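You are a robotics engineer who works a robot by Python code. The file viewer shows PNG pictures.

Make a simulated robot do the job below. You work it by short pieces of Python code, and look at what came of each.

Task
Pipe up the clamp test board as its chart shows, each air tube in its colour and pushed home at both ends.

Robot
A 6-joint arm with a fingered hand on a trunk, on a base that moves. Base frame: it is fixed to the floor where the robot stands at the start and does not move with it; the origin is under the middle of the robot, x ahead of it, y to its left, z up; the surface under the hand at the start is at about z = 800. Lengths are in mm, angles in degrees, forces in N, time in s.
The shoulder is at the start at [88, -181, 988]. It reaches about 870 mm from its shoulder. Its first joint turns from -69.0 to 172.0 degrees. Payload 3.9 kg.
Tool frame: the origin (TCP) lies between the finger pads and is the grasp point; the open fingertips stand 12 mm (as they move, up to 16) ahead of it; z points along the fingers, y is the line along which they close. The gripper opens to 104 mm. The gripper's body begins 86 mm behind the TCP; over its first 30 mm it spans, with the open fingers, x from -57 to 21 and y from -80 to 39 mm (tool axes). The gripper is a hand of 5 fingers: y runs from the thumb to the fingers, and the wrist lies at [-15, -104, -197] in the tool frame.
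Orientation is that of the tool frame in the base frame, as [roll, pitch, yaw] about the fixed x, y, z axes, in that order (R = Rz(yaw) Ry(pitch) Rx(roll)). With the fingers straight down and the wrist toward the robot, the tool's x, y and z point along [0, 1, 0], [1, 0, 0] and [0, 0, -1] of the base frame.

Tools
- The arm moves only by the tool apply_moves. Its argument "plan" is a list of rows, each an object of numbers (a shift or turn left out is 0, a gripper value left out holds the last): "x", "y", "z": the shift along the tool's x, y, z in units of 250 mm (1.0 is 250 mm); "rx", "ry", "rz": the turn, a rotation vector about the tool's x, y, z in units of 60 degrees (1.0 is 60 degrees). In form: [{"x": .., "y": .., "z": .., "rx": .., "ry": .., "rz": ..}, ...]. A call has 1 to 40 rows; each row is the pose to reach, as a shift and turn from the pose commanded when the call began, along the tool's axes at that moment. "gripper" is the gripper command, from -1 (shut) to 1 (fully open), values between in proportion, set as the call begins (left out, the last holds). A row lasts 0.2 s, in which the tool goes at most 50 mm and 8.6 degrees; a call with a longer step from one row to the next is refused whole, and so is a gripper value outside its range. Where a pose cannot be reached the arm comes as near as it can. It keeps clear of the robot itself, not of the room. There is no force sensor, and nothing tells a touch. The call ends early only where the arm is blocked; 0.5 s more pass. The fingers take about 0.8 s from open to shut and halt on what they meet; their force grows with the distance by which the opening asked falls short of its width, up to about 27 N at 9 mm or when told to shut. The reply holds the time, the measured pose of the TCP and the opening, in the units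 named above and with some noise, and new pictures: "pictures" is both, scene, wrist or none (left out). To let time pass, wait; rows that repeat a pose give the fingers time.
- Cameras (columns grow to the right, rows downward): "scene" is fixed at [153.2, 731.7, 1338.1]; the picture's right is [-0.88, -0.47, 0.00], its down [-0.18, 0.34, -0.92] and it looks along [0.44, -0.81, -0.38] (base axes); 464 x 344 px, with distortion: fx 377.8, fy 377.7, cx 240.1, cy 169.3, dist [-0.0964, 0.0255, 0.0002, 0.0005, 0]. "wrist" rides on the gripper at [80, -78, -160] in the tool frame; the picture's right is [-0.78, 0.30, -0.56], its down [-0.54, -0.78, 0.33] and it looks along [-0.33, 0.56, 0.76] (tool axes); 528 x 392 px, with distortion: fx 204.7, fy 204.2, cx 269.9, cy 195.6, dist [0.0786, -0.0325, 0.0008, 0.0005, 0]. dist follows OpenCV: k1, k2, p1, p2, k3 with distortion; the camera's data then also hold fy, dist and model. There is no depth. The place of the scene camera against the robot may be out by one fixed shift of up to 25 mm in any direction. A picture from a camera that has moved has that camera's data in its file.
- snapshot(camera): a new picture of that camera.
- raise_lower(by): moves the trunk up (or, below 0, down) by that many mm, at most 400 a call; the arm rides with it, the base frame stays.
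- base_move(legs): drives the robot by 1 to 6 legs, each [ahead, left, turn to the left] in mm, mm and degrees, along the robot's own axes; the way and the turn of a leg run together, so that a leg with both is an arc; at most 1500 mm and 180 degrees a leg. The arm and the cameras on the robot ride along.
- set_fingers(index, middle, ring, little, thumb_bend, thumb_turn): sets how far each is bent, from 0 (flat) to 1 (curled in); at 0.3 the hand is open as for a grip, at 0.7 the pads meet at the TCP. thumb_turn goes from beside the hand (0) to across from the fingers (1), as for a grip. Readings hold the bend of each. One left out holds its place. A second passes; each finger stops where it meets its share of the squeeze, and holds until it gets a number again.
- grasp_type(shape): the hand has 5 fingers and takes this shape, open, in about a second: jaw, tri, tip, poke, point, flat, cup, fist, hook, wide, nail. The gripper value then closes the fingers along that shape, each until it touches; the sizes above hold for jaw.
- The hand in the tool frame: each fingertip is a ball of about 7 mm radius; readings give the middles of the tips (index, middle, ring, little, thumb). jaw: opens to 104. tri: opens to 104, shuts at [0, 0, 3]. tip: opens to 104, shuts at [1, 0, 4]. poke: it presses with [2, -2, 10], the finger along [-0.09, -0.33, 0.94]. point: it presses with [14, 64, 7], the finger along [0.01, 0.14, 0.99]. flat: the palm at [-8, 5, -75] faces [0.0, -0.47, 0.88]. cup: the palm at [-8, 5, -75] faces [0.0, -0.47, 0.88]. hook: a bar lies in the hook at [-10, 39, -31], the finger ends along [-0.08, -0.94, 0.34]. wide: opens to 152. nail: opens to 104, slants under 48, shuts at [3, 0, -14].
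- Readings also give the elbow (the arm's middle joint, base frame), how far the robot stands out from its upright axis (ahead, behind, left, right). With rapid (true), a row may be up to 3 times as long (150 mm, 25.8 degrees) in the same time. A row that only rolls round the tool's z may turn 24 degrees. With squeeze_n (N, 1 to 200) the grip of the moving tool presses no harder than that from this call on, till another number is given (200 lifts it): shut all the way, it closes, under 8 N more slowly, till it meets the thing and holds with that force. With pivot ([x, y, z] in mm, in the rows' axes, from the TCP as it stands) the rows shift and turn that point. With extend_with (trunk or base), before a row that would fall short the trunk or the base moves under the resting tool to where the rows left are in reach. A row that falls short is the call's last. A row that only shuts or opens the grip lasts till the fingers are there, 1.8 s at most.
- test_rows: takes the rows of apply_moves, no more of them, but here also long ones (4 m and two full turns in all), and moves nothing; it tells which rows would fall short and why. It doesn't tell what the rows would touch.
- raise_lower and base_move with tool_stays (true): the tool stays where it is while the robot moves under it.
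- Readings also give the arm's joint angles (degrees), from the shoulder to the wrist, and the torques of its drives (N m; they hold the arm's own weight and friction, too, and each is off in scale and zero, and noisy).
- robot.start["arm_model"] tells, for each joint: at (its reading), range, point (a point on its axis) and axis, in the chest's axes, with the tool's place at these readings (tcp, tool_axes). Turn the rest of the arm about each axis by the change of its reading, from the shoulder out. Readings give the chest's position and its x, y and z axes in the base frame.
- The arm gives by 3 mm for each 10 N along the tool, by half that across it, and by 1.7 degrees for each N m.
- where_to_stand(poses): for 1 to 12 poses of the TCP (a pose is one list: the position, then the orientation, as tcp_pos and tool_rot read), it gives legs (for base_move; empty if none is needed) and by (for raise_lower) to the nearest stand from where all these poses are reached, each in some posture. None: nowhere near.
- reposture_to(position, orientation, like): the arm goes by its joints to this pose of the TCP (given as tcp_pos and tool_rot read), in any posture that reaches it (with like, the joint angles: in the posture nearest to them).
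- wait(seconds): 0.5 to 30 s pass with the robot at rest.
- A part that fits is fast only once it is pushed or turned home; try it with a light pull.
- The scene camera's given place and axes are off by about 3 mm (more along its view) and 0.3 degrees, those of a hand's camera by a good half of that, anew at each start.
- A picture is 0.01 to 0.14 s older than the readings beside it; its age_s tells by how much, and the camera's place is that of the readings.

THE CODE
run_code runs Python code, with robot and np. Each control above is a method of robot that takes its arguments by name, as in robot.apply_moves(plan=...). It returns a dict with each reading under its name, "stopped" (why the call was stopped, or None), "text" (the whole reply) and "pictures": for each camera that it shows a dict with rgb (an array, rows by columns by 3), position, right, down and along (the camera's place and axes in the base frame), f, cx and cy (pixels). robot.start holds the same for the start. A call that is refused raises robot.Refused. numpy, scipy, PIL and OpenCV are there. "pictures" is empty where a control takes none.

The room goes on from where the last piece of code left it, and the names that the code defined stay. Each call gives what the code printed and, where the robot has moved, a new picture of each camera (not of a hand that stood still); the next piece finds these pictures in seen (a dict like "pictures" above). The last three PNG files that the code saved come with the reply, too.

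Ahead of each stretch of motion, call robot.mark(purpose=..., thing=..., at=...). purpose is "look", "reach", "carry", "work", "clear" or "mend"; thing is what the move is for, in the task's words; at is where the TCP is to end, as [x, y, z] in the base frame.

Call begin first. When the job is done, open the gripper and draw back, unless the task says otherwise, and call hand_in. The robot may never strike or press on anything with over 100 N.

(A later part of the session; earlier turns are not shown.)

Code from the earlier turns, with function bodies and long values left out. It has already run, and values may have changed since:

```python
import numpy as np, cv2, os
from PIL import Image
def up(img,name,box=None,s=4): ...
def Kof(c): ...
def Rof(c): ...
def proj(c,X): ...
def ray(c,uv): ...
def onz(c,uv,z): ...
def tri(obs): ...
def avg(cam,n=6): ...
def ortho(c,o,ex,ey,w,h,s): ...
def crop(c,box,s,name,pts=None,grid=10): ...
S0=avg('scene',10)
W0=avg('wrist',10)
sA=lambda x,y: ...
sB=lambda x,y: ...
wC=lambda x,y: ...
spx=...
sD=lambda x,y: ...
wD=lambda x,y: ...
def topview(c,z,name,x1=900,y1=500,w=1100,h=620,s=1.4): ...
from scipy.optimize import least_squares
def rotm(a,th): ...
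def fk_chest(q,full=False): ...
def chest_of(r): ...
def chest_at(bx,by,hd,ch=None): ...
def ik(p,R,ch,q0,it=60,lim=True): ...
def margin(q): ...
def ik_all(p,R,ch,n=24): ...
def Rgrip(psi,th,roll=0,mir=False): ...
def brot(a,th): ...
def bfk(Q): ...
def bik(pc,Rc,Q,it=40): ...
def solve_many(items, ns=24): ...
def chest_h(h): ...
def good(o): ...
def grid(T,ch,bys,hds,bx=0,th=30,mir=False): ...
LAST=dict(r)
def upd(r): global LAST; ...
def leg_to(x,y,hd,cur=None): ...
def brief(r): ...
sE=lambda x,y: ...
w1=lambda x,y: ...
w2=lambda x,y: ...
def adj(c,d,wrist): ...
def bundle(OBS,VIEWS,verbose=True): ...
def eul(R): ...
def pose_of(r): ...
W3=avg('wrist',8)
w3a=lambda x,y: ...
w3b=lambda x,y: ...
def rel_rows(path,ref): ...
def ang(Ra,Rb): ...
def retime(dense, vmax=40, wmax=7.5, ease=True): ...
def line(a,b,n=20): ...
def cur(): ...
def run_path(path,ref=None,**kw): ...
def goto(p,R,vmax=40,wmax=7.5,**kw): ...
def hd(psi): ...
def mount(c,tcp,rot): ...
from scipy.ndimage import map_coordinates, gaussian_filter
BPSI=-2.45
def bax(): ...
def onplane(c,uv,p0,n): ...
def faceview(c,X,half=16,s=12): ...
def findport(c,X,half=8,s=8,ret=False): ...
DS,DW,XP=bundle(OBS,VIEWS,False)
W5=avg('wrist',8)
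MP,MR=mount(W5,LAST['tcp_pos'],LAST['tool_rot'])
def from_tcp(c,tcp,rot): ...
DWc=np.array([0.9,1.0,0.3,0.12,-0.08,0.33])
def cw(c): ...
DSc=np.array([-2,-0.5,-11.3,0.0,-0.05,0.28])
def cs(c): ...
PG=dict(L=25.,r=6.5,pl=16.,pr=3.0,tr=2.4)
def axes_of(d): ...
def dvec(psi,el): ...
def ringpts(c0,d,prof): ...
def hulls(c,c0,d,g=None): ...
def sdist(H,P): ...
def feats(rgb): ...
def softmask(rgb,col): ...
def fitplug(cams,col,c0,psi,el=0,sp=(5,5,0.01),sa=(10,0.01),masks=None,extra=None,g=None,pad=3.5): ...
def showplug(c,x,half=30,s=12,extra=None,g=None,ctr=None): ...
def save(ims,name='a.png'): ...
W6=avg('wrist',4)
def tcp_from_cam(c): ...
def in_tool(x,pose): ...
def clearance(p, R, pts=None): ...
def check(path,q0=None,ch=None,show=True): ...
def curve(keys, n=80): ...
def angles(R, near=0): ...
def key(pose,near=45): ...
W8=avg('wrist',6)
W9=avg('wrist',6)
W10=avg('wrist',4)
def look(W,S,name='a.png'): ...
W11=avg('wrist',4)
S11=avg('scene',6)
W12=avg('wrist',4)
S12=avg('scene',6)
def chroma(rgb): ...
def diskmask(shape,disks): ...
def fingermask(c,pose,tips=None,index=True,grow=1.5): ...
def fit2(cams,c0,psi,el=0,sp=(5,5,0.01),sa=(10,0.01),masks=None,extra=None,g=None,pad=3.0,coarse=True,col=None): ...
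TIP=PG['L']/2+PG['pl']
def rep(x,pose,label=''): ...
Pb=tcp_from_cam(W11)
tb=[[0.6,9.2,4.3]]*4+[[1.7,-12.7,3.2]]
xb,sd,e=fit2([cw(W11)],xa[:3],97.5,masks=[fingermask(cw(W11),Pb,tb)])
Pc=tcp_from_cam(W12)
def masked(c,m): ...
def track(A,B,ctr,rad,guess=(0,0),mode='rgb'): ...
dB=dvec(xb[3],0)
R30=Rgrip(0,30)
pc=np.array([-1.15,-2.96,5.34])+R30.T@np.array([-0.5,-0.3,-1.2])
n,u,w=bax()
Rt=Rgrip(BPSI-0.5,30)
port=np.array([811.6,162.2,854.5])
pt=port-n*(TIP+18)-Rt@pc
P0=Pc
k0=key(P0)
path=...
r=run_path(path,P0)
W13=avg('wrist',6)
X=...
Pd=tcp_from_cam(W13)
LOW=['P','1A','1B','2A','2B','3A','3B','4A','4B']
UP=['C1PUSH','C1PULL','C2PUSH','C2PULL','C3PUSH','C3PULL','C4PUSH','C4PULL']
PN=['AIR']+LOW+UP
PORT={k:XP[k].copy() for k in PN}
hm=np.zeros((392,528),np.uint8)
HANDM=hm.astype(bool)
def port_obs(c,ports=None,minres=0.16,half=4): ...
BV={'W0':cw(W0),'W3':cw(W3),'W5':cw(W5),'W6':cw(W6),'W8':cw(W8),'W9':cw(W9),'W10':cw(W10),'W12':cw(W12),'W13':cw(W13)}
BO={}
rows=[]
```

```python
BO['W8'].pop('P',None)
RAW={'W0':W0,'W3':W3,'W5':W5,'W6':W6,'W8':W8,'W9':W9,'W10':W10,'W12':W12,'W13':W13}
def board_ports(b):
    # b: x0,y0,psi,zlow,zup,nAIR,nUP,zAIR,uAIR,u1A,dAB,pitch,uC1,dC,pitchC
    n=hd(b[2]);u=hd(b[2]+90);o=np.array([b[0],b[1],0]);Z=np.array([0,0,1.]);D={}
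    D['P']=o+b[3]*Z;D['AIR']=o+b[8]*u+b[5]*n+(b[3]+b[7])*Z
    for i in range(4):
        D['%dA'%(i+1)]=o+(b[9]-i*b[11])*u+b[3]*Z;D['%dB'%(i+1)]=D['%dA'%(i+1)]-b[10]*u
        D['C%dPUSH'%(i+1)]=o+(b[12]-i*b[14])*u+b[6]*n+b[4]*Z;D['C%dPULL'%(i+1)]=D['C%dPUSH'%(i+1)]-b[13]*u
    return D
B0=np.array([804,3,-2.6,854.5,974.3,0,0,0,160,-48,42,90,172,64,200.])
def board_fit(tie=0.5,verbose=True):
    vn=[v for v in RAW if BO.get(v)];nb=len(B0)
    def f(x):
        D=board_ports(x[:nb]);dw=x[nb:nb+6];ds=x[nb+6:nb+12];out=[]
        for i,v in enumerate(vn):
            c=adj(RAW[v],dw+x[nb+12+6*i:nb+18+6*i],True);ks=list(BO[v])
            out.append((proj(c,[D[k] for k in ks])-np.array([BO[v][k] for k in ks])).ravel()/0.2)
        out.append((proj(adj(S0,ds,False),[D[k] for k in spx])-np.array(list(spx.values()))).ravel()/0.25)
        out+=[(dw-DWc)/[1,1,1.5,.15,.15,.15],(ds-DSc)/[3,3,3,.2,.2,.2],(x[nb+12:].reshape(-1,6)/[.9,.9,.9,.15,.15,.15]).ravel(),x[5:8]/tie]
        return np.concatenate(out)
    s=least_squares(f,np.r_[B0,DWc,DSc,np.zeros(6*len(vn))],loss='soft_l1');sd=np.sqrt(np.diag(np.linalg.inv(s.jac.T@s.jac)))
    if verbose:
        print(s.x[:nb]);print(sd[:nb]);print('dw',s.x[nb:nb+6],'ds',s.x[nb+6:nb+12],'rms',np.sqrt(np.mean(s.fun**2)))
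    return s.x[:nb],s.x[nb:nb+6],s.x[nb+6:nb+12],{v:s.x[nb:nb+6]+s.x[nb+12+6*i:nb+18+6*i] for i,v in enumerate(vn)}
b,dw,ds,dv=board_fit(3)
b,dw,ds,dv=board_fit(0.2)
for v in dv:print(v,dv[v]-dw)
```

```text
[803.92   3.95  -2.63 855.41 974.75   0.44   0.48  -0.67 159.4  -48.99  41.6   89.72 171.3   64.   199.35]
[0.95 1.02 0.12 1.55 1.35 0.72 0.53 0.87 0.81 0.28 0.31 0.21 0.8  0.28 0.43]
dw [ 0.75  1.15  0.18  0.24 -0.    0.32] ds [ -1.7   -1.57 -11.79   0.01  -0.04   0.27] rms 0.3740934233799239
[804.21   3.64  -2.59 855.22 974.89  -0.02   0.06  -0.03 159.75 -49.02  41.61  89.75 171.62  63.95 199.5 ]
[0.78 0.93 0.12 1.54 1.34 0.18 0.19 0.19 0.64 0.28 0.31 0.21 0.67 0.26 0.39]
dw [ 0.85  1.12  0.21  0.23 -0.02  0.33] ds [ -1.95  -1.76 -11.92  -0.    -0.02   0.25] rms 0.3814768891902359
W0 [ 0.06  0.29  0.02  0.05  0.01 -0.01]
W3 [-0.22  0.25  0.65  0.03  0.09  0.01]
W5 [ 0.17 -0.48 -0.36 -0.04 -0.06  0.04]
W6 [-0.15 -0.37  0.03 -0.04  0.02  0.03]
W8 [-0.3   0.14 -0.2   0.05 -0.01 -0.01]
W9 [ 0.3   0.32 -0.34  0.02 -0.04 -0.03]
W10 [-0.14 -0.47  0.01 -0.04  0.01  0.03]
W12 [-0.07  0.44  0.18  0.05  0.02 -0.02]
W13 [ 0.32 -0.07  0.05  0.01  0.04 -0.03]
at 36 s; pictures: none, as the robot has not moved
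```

```python
BPSI=float(b[2]);PORT=board_ports(b);DWc=dw.copy();DSc=ds.copy();BB=b.copy()
def pnp(W,ports=None,minres=0.19,sp=1.0,verbose=True,skip=()):
    c=cw(W);ob,ims=port_obs(c,[k for k in (ports or PN) if k not in skip],minres);ks=list(ob)
    def f(x):
        return np.r_[(proj(adj(c,x,True),[PORT[k] for k in ks])-np.array([ob[k] for k in ks])).ravel()/0.25,x/[sp,sp,sp,.15,.15,.15]]
    s=least_squares(f,np.zeros(6),loss='soft_l1');c2=adj(c,s.x,True)
    if verbose:print('pnp',s.x,{k:(proj(c2,PORT[k])[0]-ob[k]).round(1).tolist() for k in ks})
    return c2,ims
def toolcam(W):
    # the corrected hand camera in the level grip frame (x along the plug, z up, origin TCP)
    c=dict(W);c['position']=R30@MP;c['right'],c['down'],c['along']=MR@R30.T;return cw(c)
HZ=-6.0
def inhand(W,hz=None,shz=0.4,sel=1.5,el0=0,x0=(1.5,2,0),tips=None,verbose=True,xm=None,sy=3):
    c=toolcam(W);m=fingermask(c,(np.zeros(3),R30),tips,grow=1.0)
    if xm is not None:m=m|xm
    x,sd,e=fit2([c],[x0[0],x0[1],HZ if hz is None else hz],x0[2],el0,sp=(6,sy,shz*0.3),sa=(10,sel*0.3),masks=[m])
    if verbose:print('in hand',x,'tip',x[:3]+TIP*dvec(x[3],x[4]),'e %.1f'%e)
    return x,c,m
def world_plug(x,ct,c2):
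    M=Rof(c2).T@Rof(ct);return c2['position']+M@(x[:3]-ct['position']),M@dvec(x[3],x[4])
def align(W,port,show='a.png',skip=(),**kw):
    c2,ims=pnp(W,skip=skip);x,ct,m=inhand(W,**kw);X,d=world_plug(x,ct,c2);n,u,w=bax();T_=X+TIP*d-PORT[port]
    off=np.array([T_@n,T_@u,T_@w]);yaw=np.degrees(np.arctan2(d@u,d@n));el=np.degrees(np.arcsin(d@w))
    print('tip - port (in, left, up)',off,'yaw %.1f el %.1f'%(yaw,el))
    if show:
        pts=proj(c2,[PORT[port]-t*n for t in (0,5,10,15,20)])
        im=showplug(ct,x,36,11,pts,ctr=proj(ct,x[:3]+22*dvec(x[3],x[4]))[0])
        col=np.vstack(ims[:7]) if ims else np.zeros((10,10,3),np.uint8)
        save([im,col],show)
    return dict(off=off,yaw=yaw,el=el,x=x,X=X,d=d,c=c2,ct=ct)
for Wk,tp in [(W11,tb),(W12,[[0.6,9.2,4.3]]*4+[[1.2,-13.1,4]])]: inhand(Wk,tips=tp)
A=align(W13,'AIR')
print(inhand(W13,shz=10,sel=10)[0])
```

```text
in hand [ 1.78  3.24 -5.97 -1.04 -0.09] tip [30.68  2.72 -6.01] e 9.0
in hand [ 1.63  2.77 -6.02  3.16 -0.06] tip [30.48  4.36 -6.05] e 10.2
pnp [ 0.31 -0.07  0.05  0.01  0.03 -0.02] {'AIR': [-0.1, 0.0], 'C1PUSH': [0.0, -0.0], 'C1PULL': [0.0, -0.0]}
in hand [ 1.64  3.35 -6.   -0.52  0.04] tip [30.54  3.09 -5.98] e 5.2
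tip - port (in, left, up) [-18.16  -1.89  -0.77] yaw -0.8 el -0.2
in hand [ 1.73  3.21 -6.29  0.76  3.01] tip [30.58  3.59 -4.78] e 5.1
[ 1.73  3.21 -6.29  0.76  3.01]
at 36 s; pictures: a.png
```

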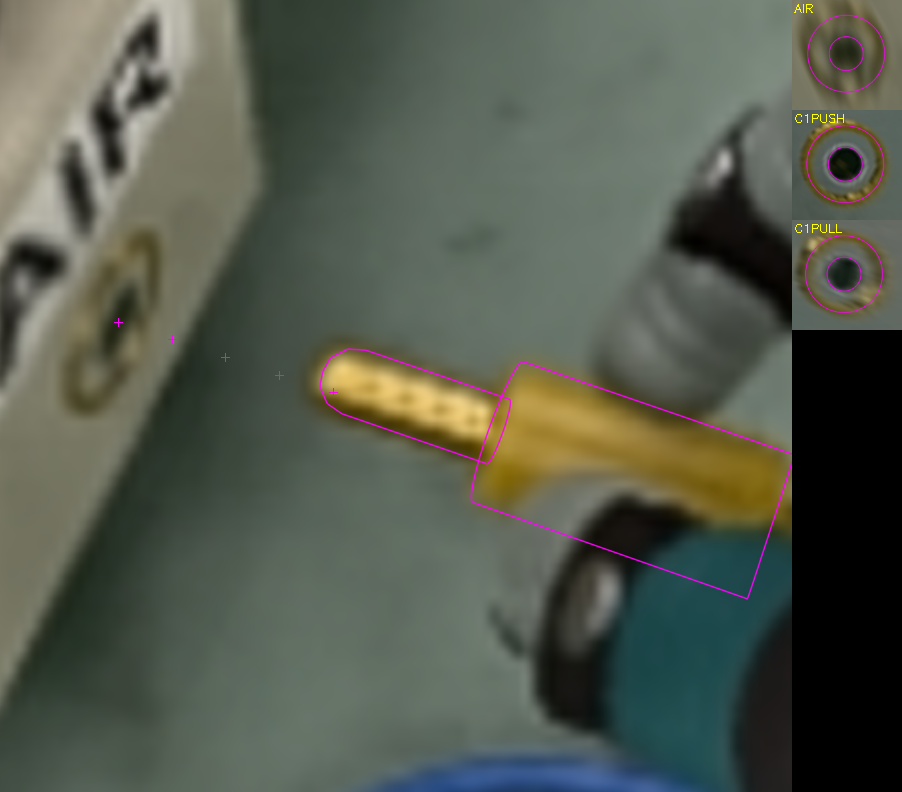

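```python
def shift(steps,rots=None,pivot=None,**kw):
    # steps: cumulative (in,left,up) shifts in the board's axes, from the commanded pose; rots: (yaw,el) turns about pivot
    n,u,w=bax();p,R=cur();path=[]
    for i,s in enumerate(steps):
        d=s[0]*n+s[1]*u+s[2]*w;Q=np.eye(3)
        if rots is not None:Q=rotm(w,np.radians(rots[i][0]))@rotm(-u,np.radians(rots[i][1]))
        pv=np.zeros(3) if pivot is None else R@np.array(pivot)
        path.append((p+d+pv-Q@pv,Q@R))
    return run_path(path,(p,R),**kw)
robot.mark(purpose='work',thing='yellow air tube, first end, into AIR',at=(cur()[0]+bax()[0]*34).tolist())
r=shift([(6,1.9,0.8),(12,1.9,0.8),(15,1.9,0.8)]);brief(r);print(r['joint torques'])
W14=avg('wrist',6);A=align(W14,'AIR')
```

```text
t 37.5 tcp [779.0, 162.7, 859.7] rot [-179.7, -29.8, -2.9] open 8.6 stopped None
  q [30.2, 23.7, 0.0, 54.3, -25.6, -87.7, 137.1] base [29.9, 249.6, 45.1] trunk [-384.0, 73.0]
  bend [0.69, 0.99, 1.0, 1.0, 0.66, 1.0] tips [[0.6, 9.2, 4.3], [-8.1, -2.8, -55.3], [-25.2, -5.1, -62.6], [-35.7, -6.3, -68.7], [0.8, -11.3, 2.9]]
[14.68, 6.99, 0.14, 5.41, -1.51, -0.02, 0.03]
pnp [ 0.91 -1.65 -0.23 -0.01  0.06 -0.08] {'AIR': [-0.1, 0.0], 'C1PUSH': [0.1, -0.0], 'C1PULL': [0.0, -0.0]}
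in hand [ 1.7   3.45 -6.   -0.76  0.09] tip [30.6   3.07 -5.95] e 6.6
tip - port (in, left, up) [-2.76 -0.39 -0.89] yaw -0.9 el -0.1
at 38 s; pictures: scene, wrist, a.png
```

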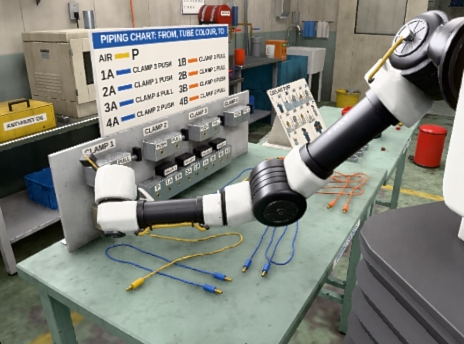

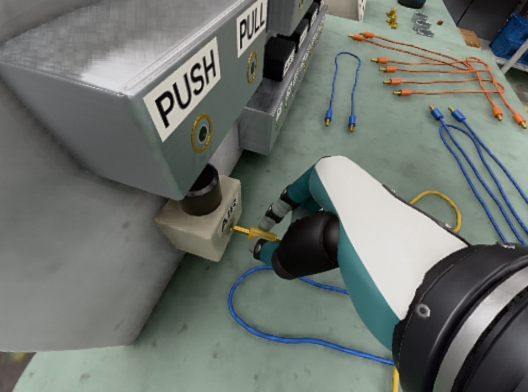

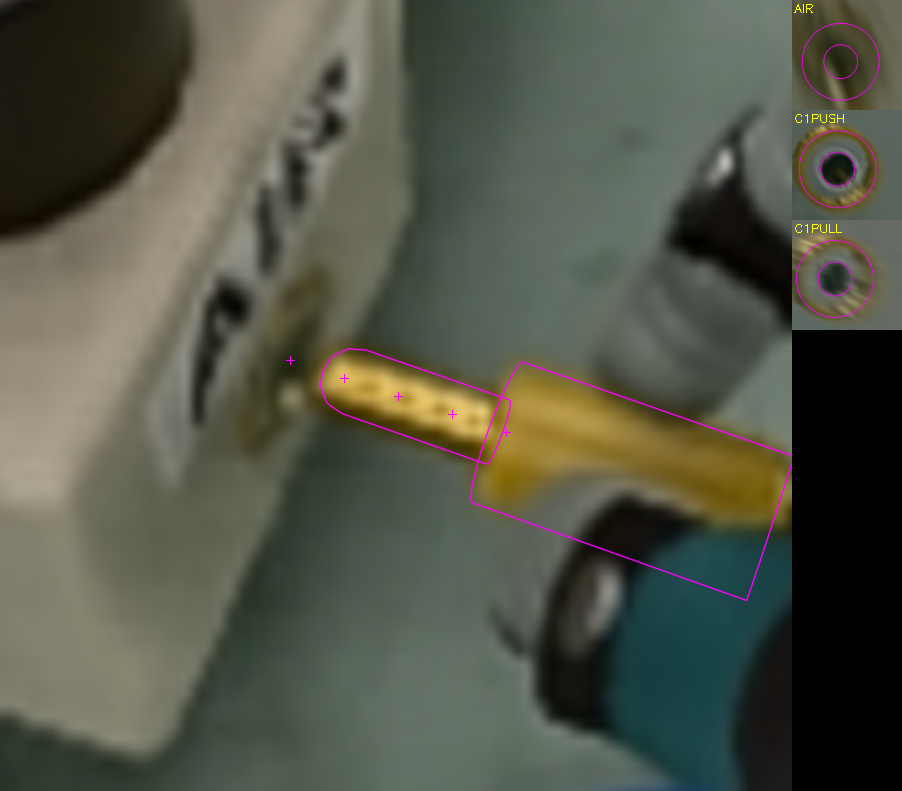

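```python
r=shift([(1,0.4,0.9),(4,0.4,0.9),(7,0.4,0.9),(10,0.4,0.9)]);brief(r);print(r['joint torques'])
W15=avg('wrist',6)
def depthcheck(W,port,show='a.png',skip=(),A0=None,**kw):
    # plug partly in the port: mask what lies behind the face
    c2,ims=pnp(W,skip=tuple(skip)+(port,));n,u,w=bax()
    yy,xx=np.mgrid[:392,:528];a,b_=proj(c2,[PORT[port]-0*n,PORT[port]-10*n]);e=(b_-a)/np.linalg.norm(b_-a)
    xm=((xx-a[0])*e[0]+(yy-a[1])*e[1])<2.5
    if A0 is not None:kw.setdefault('x0',(A0['x'][0],A0['x'][1],A0['x'][3]))
    x,ct,m=inhand(W,xm=xm,**kw);X,d=world_plug(x,ct,c2);F=X+PG['L']/2*d-PORT[port]
    print('body front - port (in,left,up)',np.array([F@n,F@u,F@w]),'yaw %.1f'%np.degrees(np.arctan2(d@u,d@n)))
    if show:
        pts=proj(c2,[PORT[port]-t*n for t in (0,5,10,15,20)]);ctr=proj(ct,x[:3]+14*dvec(x[3],x[4]))[0]
        save([showplug(ct,x,32,11,pts,ctr=ctr),crop(ct,(ctr[0]-32,ctr[1]-32,ctr[0]+32,ctr[1]+32),11,None,None,0),np.vstack(ims[:6]) if ims else np.zeros((9,9,3),np.uint8)],show)
    return dict(gap=-(F@n),x=x,c=c2,ct=ct,F=np.array([F@n,F@u,F@w]))
D=depthcheck(W15,'AIR',A0=A)
```

```text
t 39.0 tcp [787.9, 163.7, 860.9] rot [-179.7, -29.9, -2.9] open 6.1 stopped None
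  q [32.7, 23.8, 0.0, 50.5, -26.2, -85.9, 137.0] base [29.9, 249.6, 45.1] trunk [-384.0, 73.0]
  bend [0.71, 1.0, 1.0, 1.0, 0.67, 1.0] tips [[2.3, 4.2, 2.0], [-7.3, -2.5, -56.4], [-25.0, -4.7, -65.9], [-36.9, -5.7, -70.2], [2.6, -8.6, 2.1]]
[14.61, 7.55, -0.02, 5.07, -1.14, 0.14, -0.02]
pnp [-0.76 -0.6   0.83  0.06  0.03 -0.01] {'C1PUSH': [-0.0, -0.1], 'C1PULL': [-0.0, 0.1]}
in hand [-1.35  5.41 -6.   -5.78  0.  ] tip [27.4  2.5 -6. ] e 4.4
body front - port (in,left,up) [-12.14   1.84   1.12] yaw -5.9
at 39 s; pictures: scene, wrist, a.png
```

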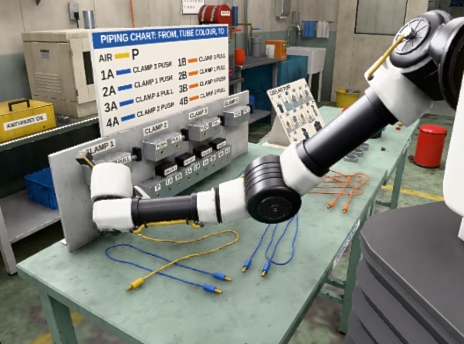

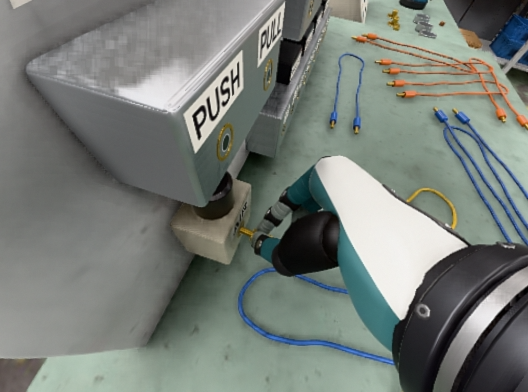

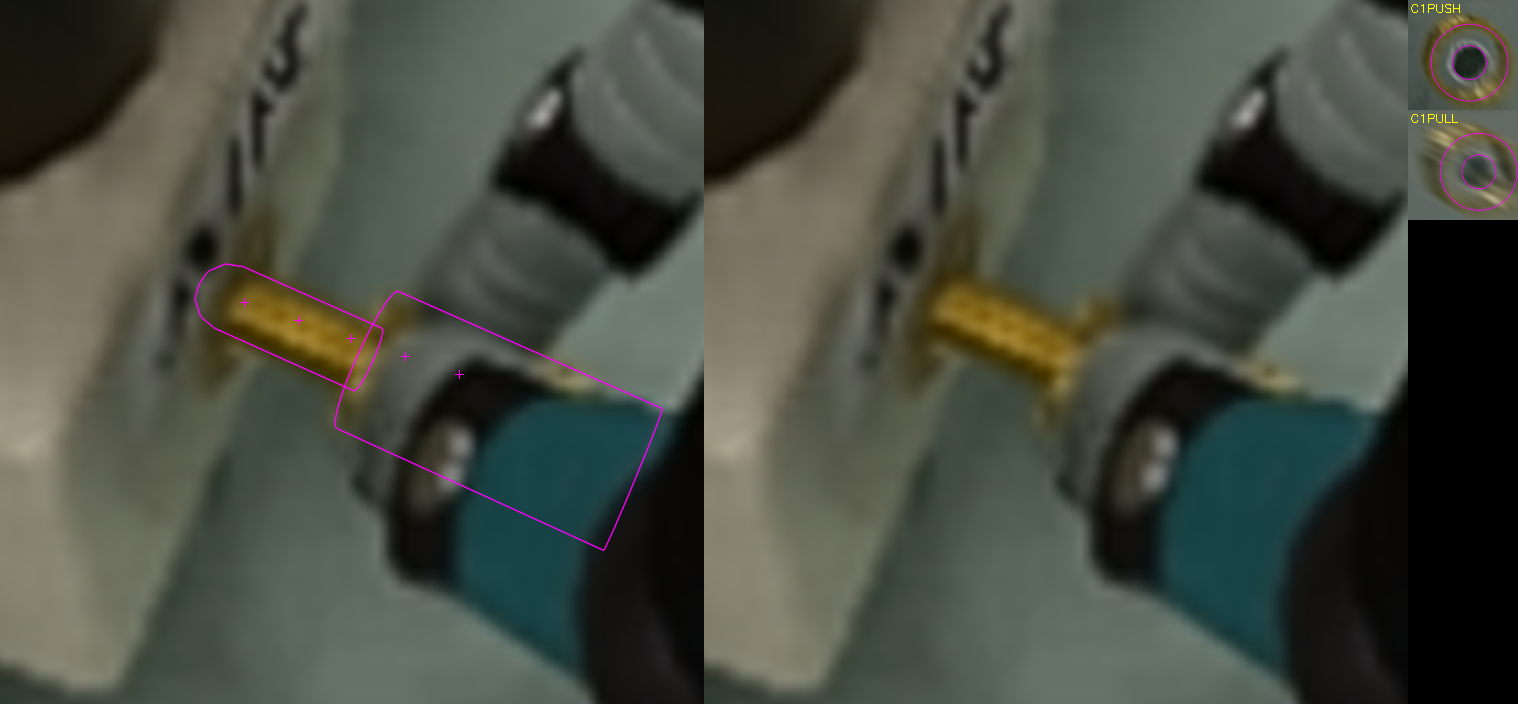

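```python
W15b=avg('wrist',10);S15=avg('scene',4)
def bright(c,g=0.6):
    c=dict(c);c['rgb']=(255*(c['rgb']/255.)**g).astype(np.uint8);return c
ct=toolcam(W15b);tp=[R30@np.array(t) for t in LAST['fingertips']]
save([crop(bright(W15b),(225,200,295,270),11,None,proj(ct,tp),0),crop(bright(W14),(225,200,295,270),11,None,proj(ct,[R30@np.array(t) for t in [[0.6,9.2,4.3],[0.8,-11.3,2.9]]]),0)],'a.png')
crop(bright(W15b),(150,120,480,392),4,'b.png',None,20);
```

```text
at 39 s; pictures: a.png, b.png
```

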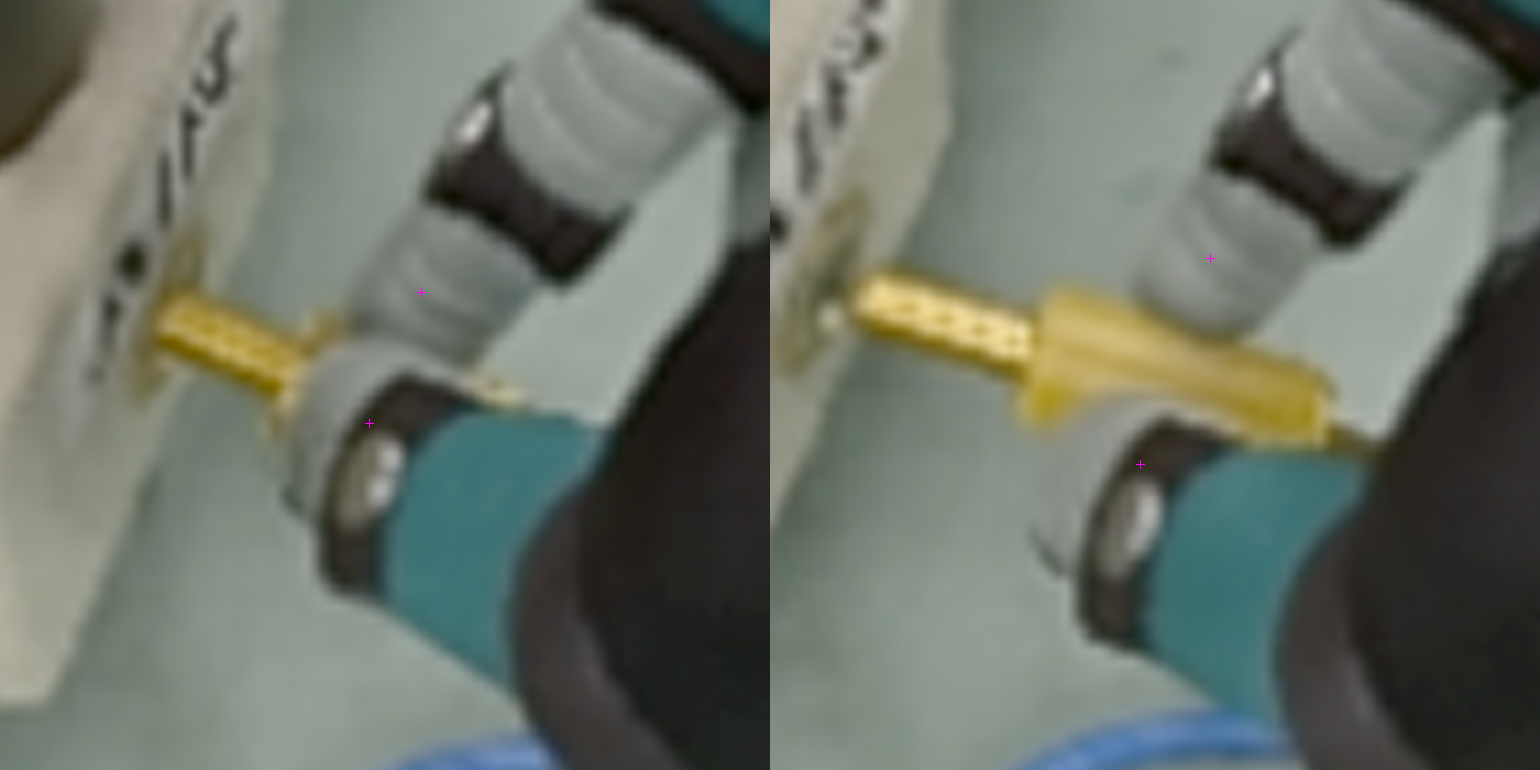

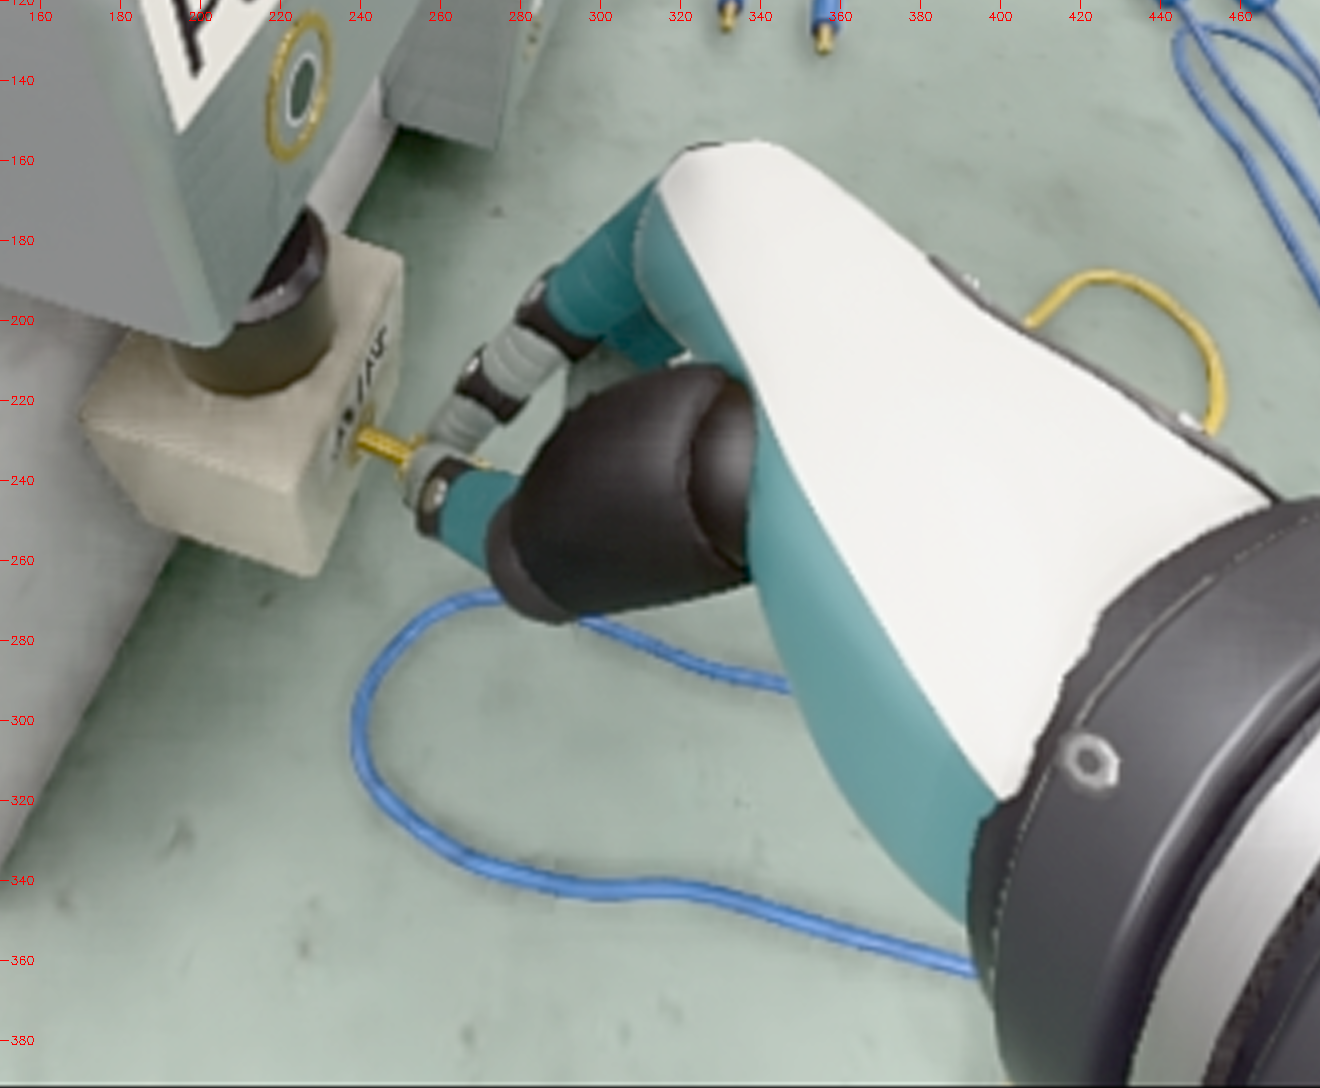

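```python
robot.mark(purpose='mend',thing='yellow air tube, first end, into AIR',at=(cur()[0]+[0,0,3]).tolist())
r=shift([(0,0,1.5),(0,0,3)]);brief(r);print(r['joint torques'])
W16=avg('wrist',8)
def side(Wa,Wb,box=(225,200,295,270),s=11,name='a.png',port=None):
    ims=[]
    for Wk in (Wa,Wb):
        pts=None
        if port:
            c2,_=pnp(Wk,skip=(port,),verbose=False);pts=proj(c2,[PORT[port]-t*bax()[0] for t in (0,5,10,15,20)])
        ims.append(crop(bright(Wk,.75),box,s,None,pts,0))
    save(ims,name)
side(W15b,W16,port='AIR')
```

```text
t 40.0 tcp [787.6, 162.1, 864.9] rot [-179.7, -29.8, -2.9] open 0.0 stopped None
  q [32.5, 23.8, 0.0, 51.2, -26.0, -86.4, 136.8] base [30.0, 249.6, 45.1] trunk [-384.0, 73.0]
  bend [0.7, 0.95, 0.97, 0.98, 0.71, 1.0] tips [[1.9, 3.0, 4.8], [-7.5, -2.6, -50.4], [-25.4, -6.9, -57.7], [-35.9, -8.0, -64.6], [-0.4, -6.9, 2.9]]
[15.18, 7.56, 0.1, 5.18, -1.31, 0.04, -0.03]
at 40 s; pictures: scene, wrist, a.png
```

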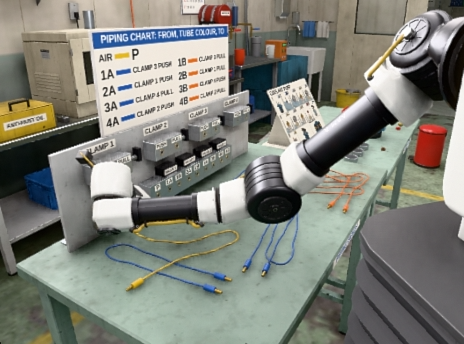

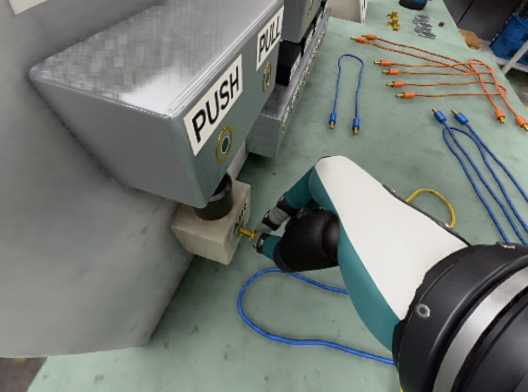

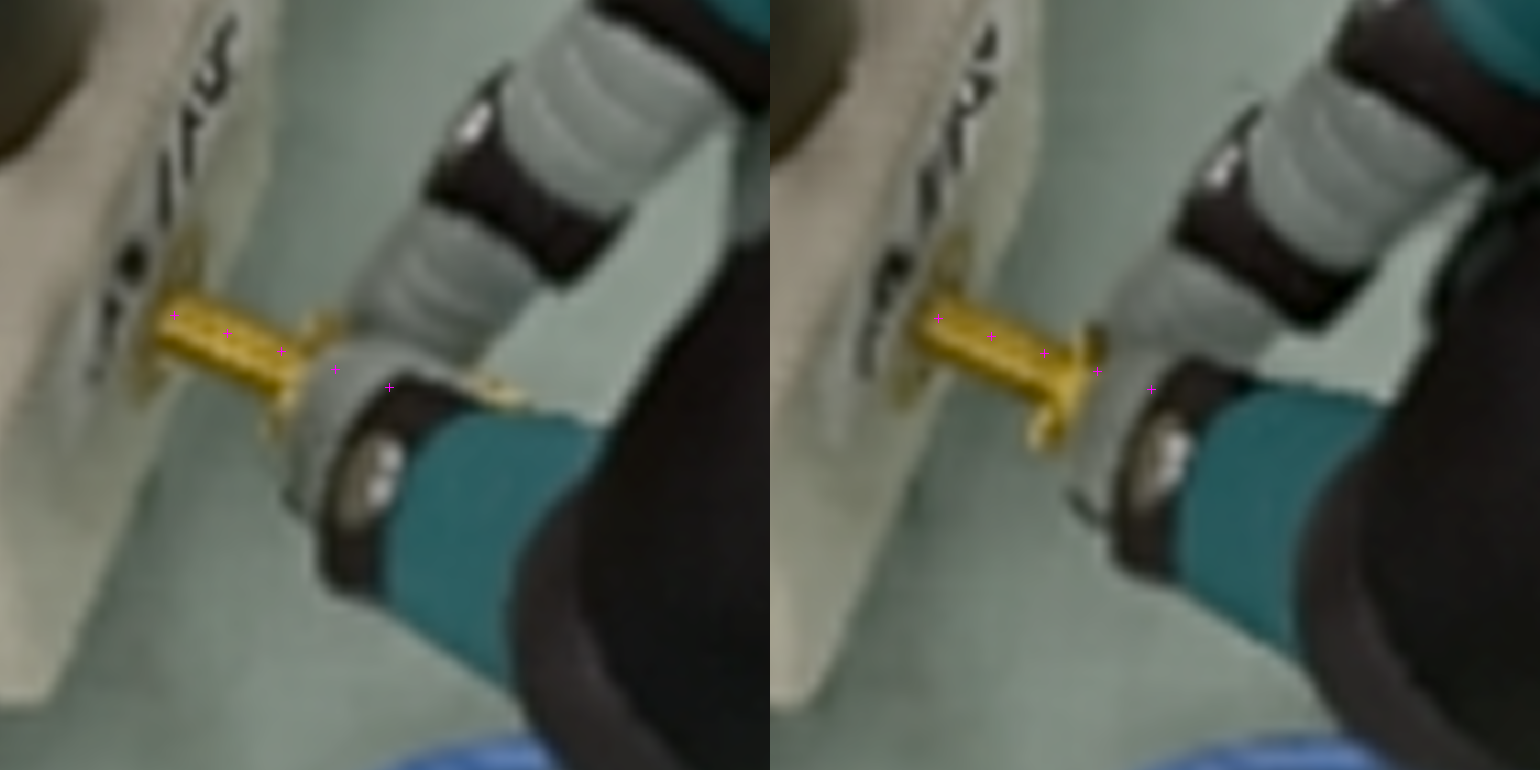

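```python
r=shift([(-1,0,0),(-2,0,0),(-2,0,0)],gripper=-0.5);brief(r);print(r['joint torques'])
W17=avg('wrist',8)
side(W16,W17,port='AIR')
def inport(W,port,gap=10,show='b.png',skip=(),sel=8,syaw=2,tips=None):
    c2,ims=pnp(W,skip=tuple(skip)+(port,));n,u,w=bax()
    M=Rof(c2).T@Rof(toolcam(W));pose=(c2['position']-M@toolcam(W)['position'],M@R30)
    yy,xx=np.mgrid[:392,:528];a,b_=proj(c2,[PORT[port],PORT[port]-10*n]);e=(b_-a)/np.linalg.norm(b_-a)
    m=(((xx-a[0])*e[0]+(yy-a[1])*e[1])<2.0)|fingermask(c2,pose,tips,grow=1.0)
    def ex(x):
        d=dvec(x[3],x[4]);t=((PORT[port]-x[:3])@n)/(d@n);q=x[:3]+t*d-PORT[port];return np.array([q@u/0.5,q@w/0.05])
    x,sd,e=fit2([c2],PORT[port]-n*(gap+12.5),BPSI,0,sp=(8,5,5),sa=(syaw*.3,sel*.3),masks=[m],extra=ex)
    d=dvec(x[3],x[4]);F=x[:3]+12.5*d-PORT[port]
    print('front (in,left,up)',np.array([F@n,F@u,F@w]),'yaw %.1f el %.1f e %.1f'%(x[3]-BPSI,x[4],e),'| centre in level frame',M.T@(x[:3]-pose[0]))
    if show:
        ctr=proj(c2,x[:3]+8*d)[0];save([showplug(bright(c2,.75),x,30,11,proj(c2,[PORT[port]-t*n for t in (0,5,10,15,20)]),ctr=ctr),crop(bright(c2,.75),(ctr[0]-30,ctr[1]-30,ctr[0]+30,ctr[1]+30),11,None,None,0),np.vstack(ims[:6]) if ims else np.zeros((9,9,3),np.uint8)],show)
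    return dict(x=x,gap=-(F@n),lvl=M.T@(x[:3]-pose[0]),pose=pose,c=c2)
D=inport(W17,'AIR',12)
```

```text
t 41.1 tcp [785.6, 162.6, 864.1] rot [-179.7, -29.8, -2.9] open 26.3 stopped None
  q [32.2, 23.8, 0.0, 51.8, -26.0, -86.7, 136.7] base [29.9, 249.6, 45.1] trunk [-384.0, 73.0]
  bend [0.59, 0.93, 0.95, 0.96, 0.59, 1.0] tips [[-0.5, 20.5, 4.8], [-7.9, -4.3, -46.8], [-25.1, -6.5, -56.1], [-36.3, -7.4, -62.4], [-0.7, -20.5, 2.5]]
[15.26, 7.1, 0.12, 5.32, -1.48, -0.01, 0.05]
pnp [-0.58 -0.62  0.14 -0.01  0.04  0.02] {'C1PUSH': [0.0, -0.0], 'C1PULL': [-0.0, 0.0]}
front (in,left,up) [-12.39   0.1   -2.37] yaw -0.5 el 10.8 e 9.4 | centre in level frame [  0.53   2.61 -14.37]
at 41 s; pictures: scene, wrist, a.png, b.png
```

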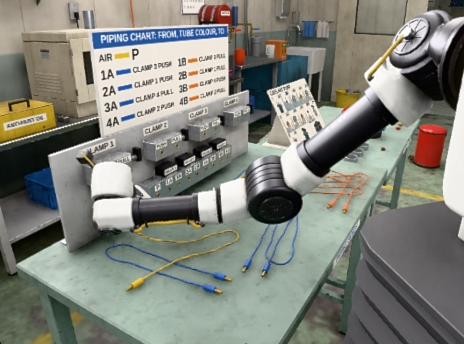

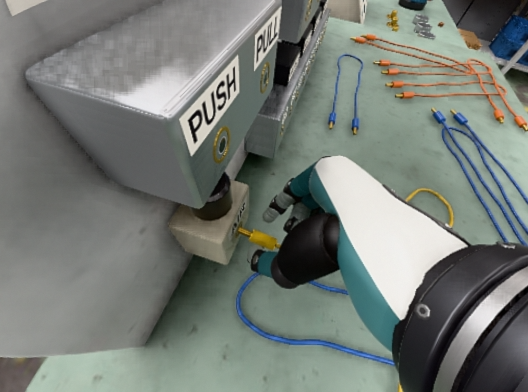

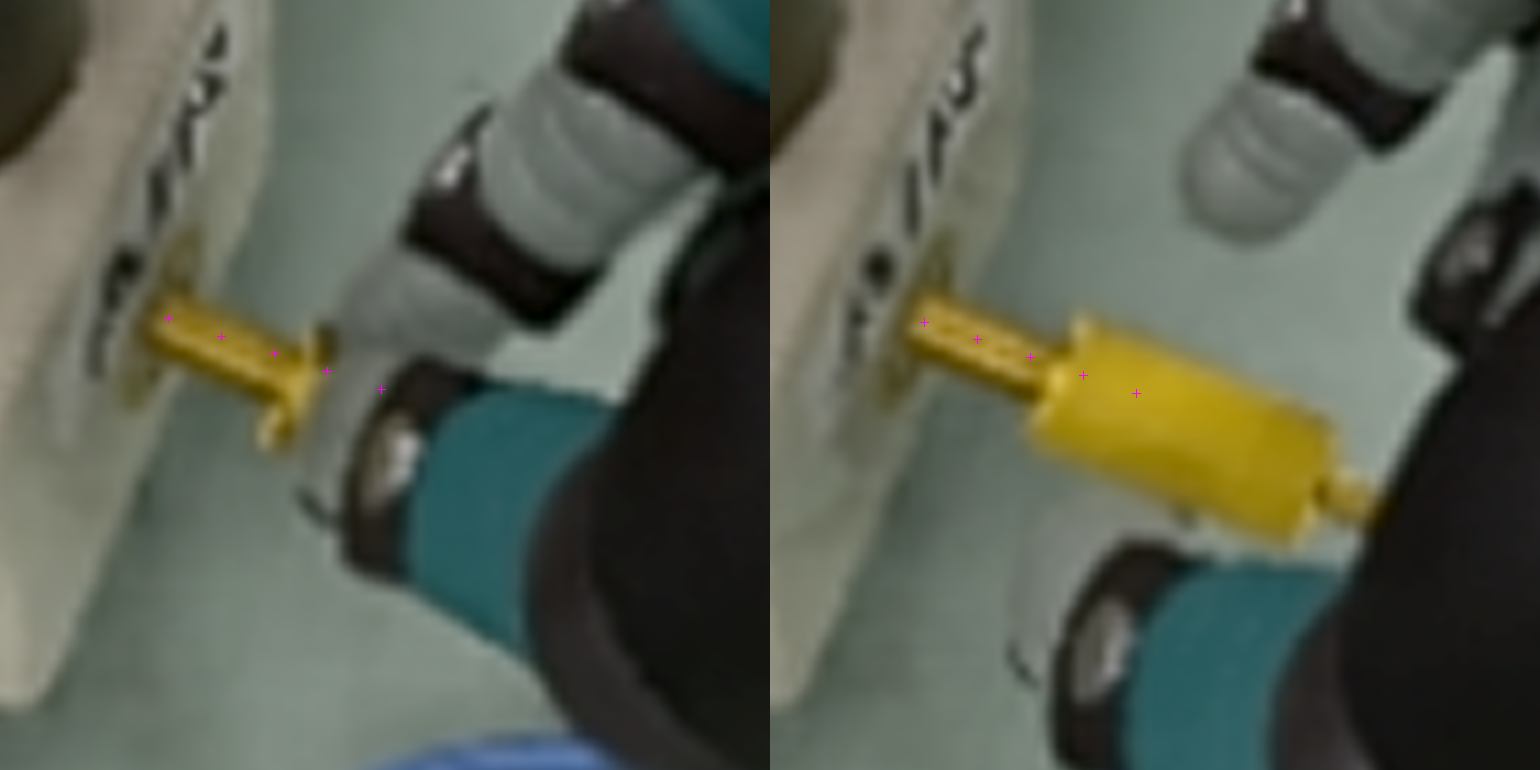

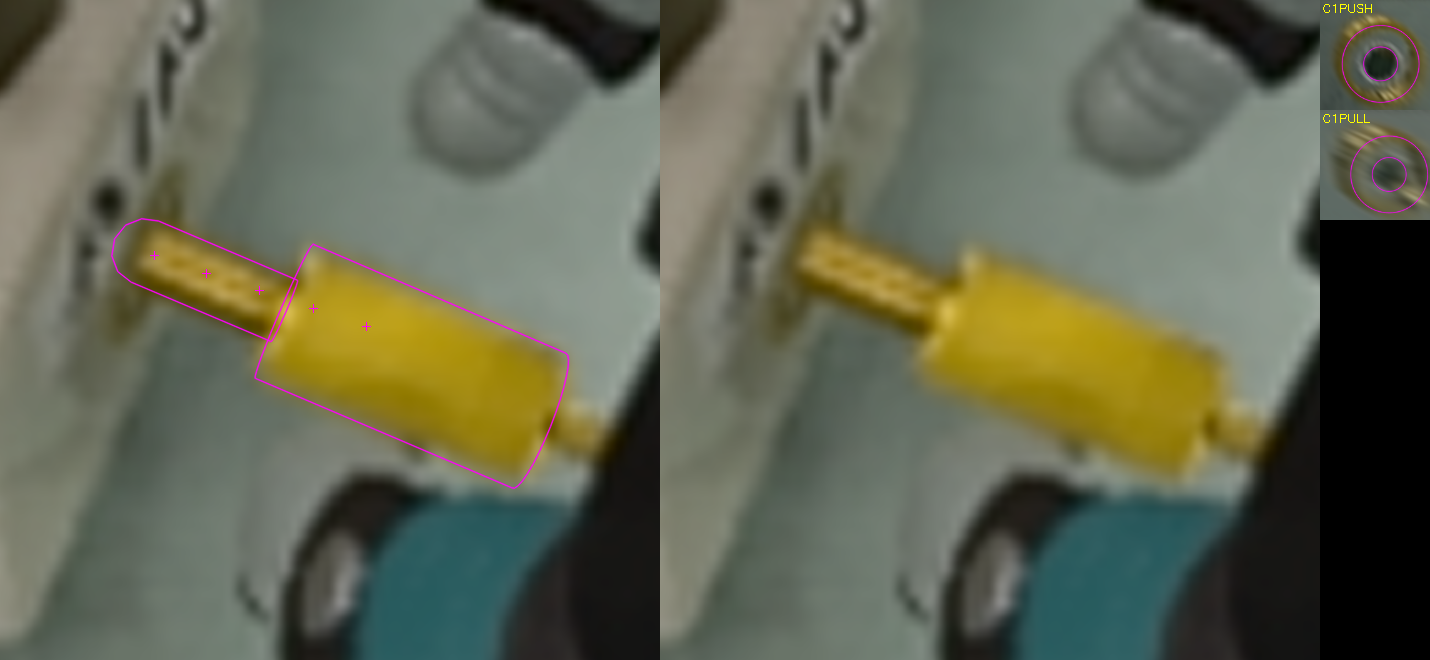

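```python
r=shift([(-1.5,1.5,-5),(-2.5,2,-10),(-2.5,2,-11.5)]);brief(r)
W18=avg('wrist',6);D=inport(W18,'AIR',12)
```

```text
t 42.0 tcp [783.8, 165.7, 852.1] rot [-179.7, -29.8, -2.9] open 26.5 stopped None
  q [32.0, 23.2, 0.0, 50.1, -26.5, -85.3, 138.0] base [29.9, 249.6, 45.1] trunk [-384.0, 73.0]
  bend [0.59, 0.93, 0.95, 0.96, 0.59, 1.0] tips [[-0.5, 20.5, 4.8], [-7.9, -4.3, -46.8], [-25.1, -6.5, -56.1], [-36.3, -7.4, -62.4], [-0.7, -20.5, 2.5]]
pnp [ 0.61 -1.74 -0.24 -0.02 -0.02 -0.03] {'C1PUSH': [-0.0, -0.0], 'C1PULL': [0.0, 0.0]}
front (in,left,up) [-12.39  -0.04  -1.91] yaw -0.8 el 8.7 e 9.3 | centre in level frame [ 2.58  1.52 -1.22]
at 42 s; pictures: scene, wrist, b.png
```

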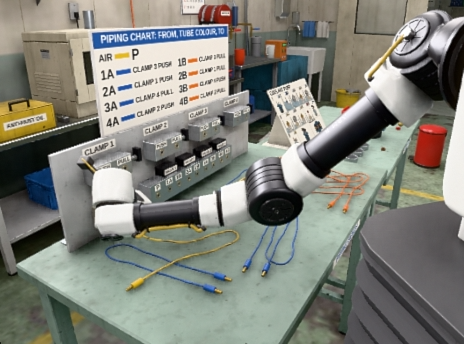

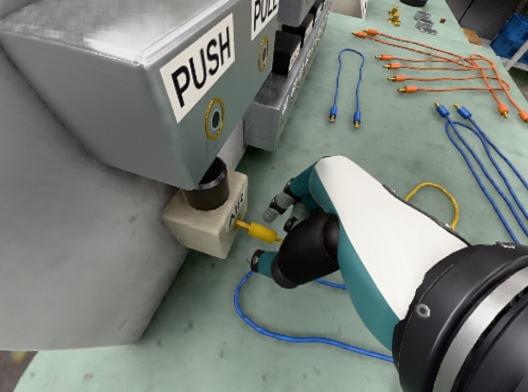

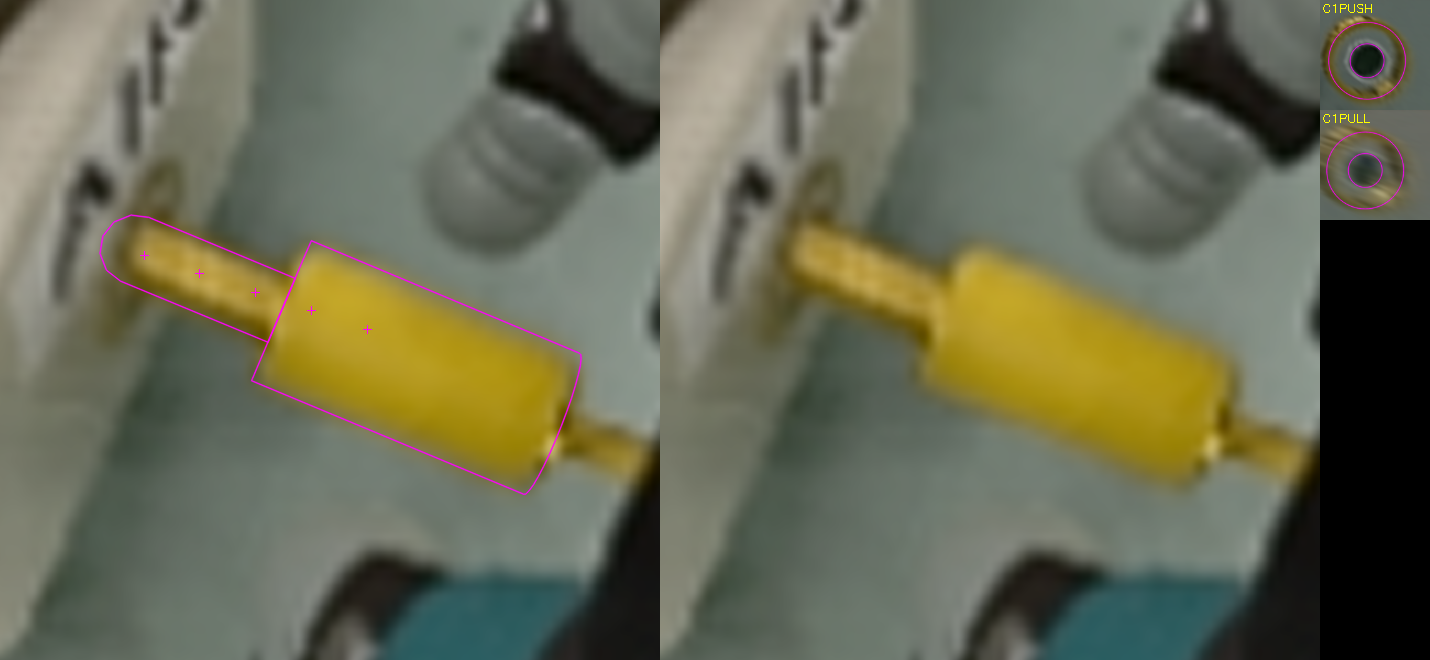

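```python
r=shift([(0,0.5,0.5)]*5+[(0,0.5,2),(0,0.5,4.2)],gripper=-1,squeeze_n=10);brief(r);print(r['joint torques'])
W19=avg('wrist',6);D=inport(W19,'AIR',12)
```

```text
t 44.7 tcp [782.7, 164.9, 856.0] rot [-179.8, -29.8, -3.1] open 6.5 stopped None
  q [32.1, 23.3, 0.0, 50.8, -26.4, -86.0, 137.6] base [30.0, 249.6, 45.1] trunk [-384.0, 73.0]
  bend [0.68, 1.0, 1.0, 1.0, 0.65, 1.0] tips [[1.4, 7.4, 4.1], [-7.9, -2.9, -58.3], [-24.9, -5.1, -65.1], [-37.3, -5.5, -69.3], [-0.3, -13.7, 2.6]]
[15.4, 7.41, -0.19, 6.28, -1.47, 0.2, -0.01]
pnp [-0.12 -1.   -0.14  0.01 -0.   -0.04] {'C1PUSH': [-0.0, -0.1], 'C1PULL': [0.0, 0.0]}
front (in,left,up) [-12.34   0.45  -4.06] yaw -2.4 el 18.2 e 10.7 | centre in level frame [ 3.23  1.67 -9.1 ]
at 45 s; pictures: scene, wrist, b.png
```

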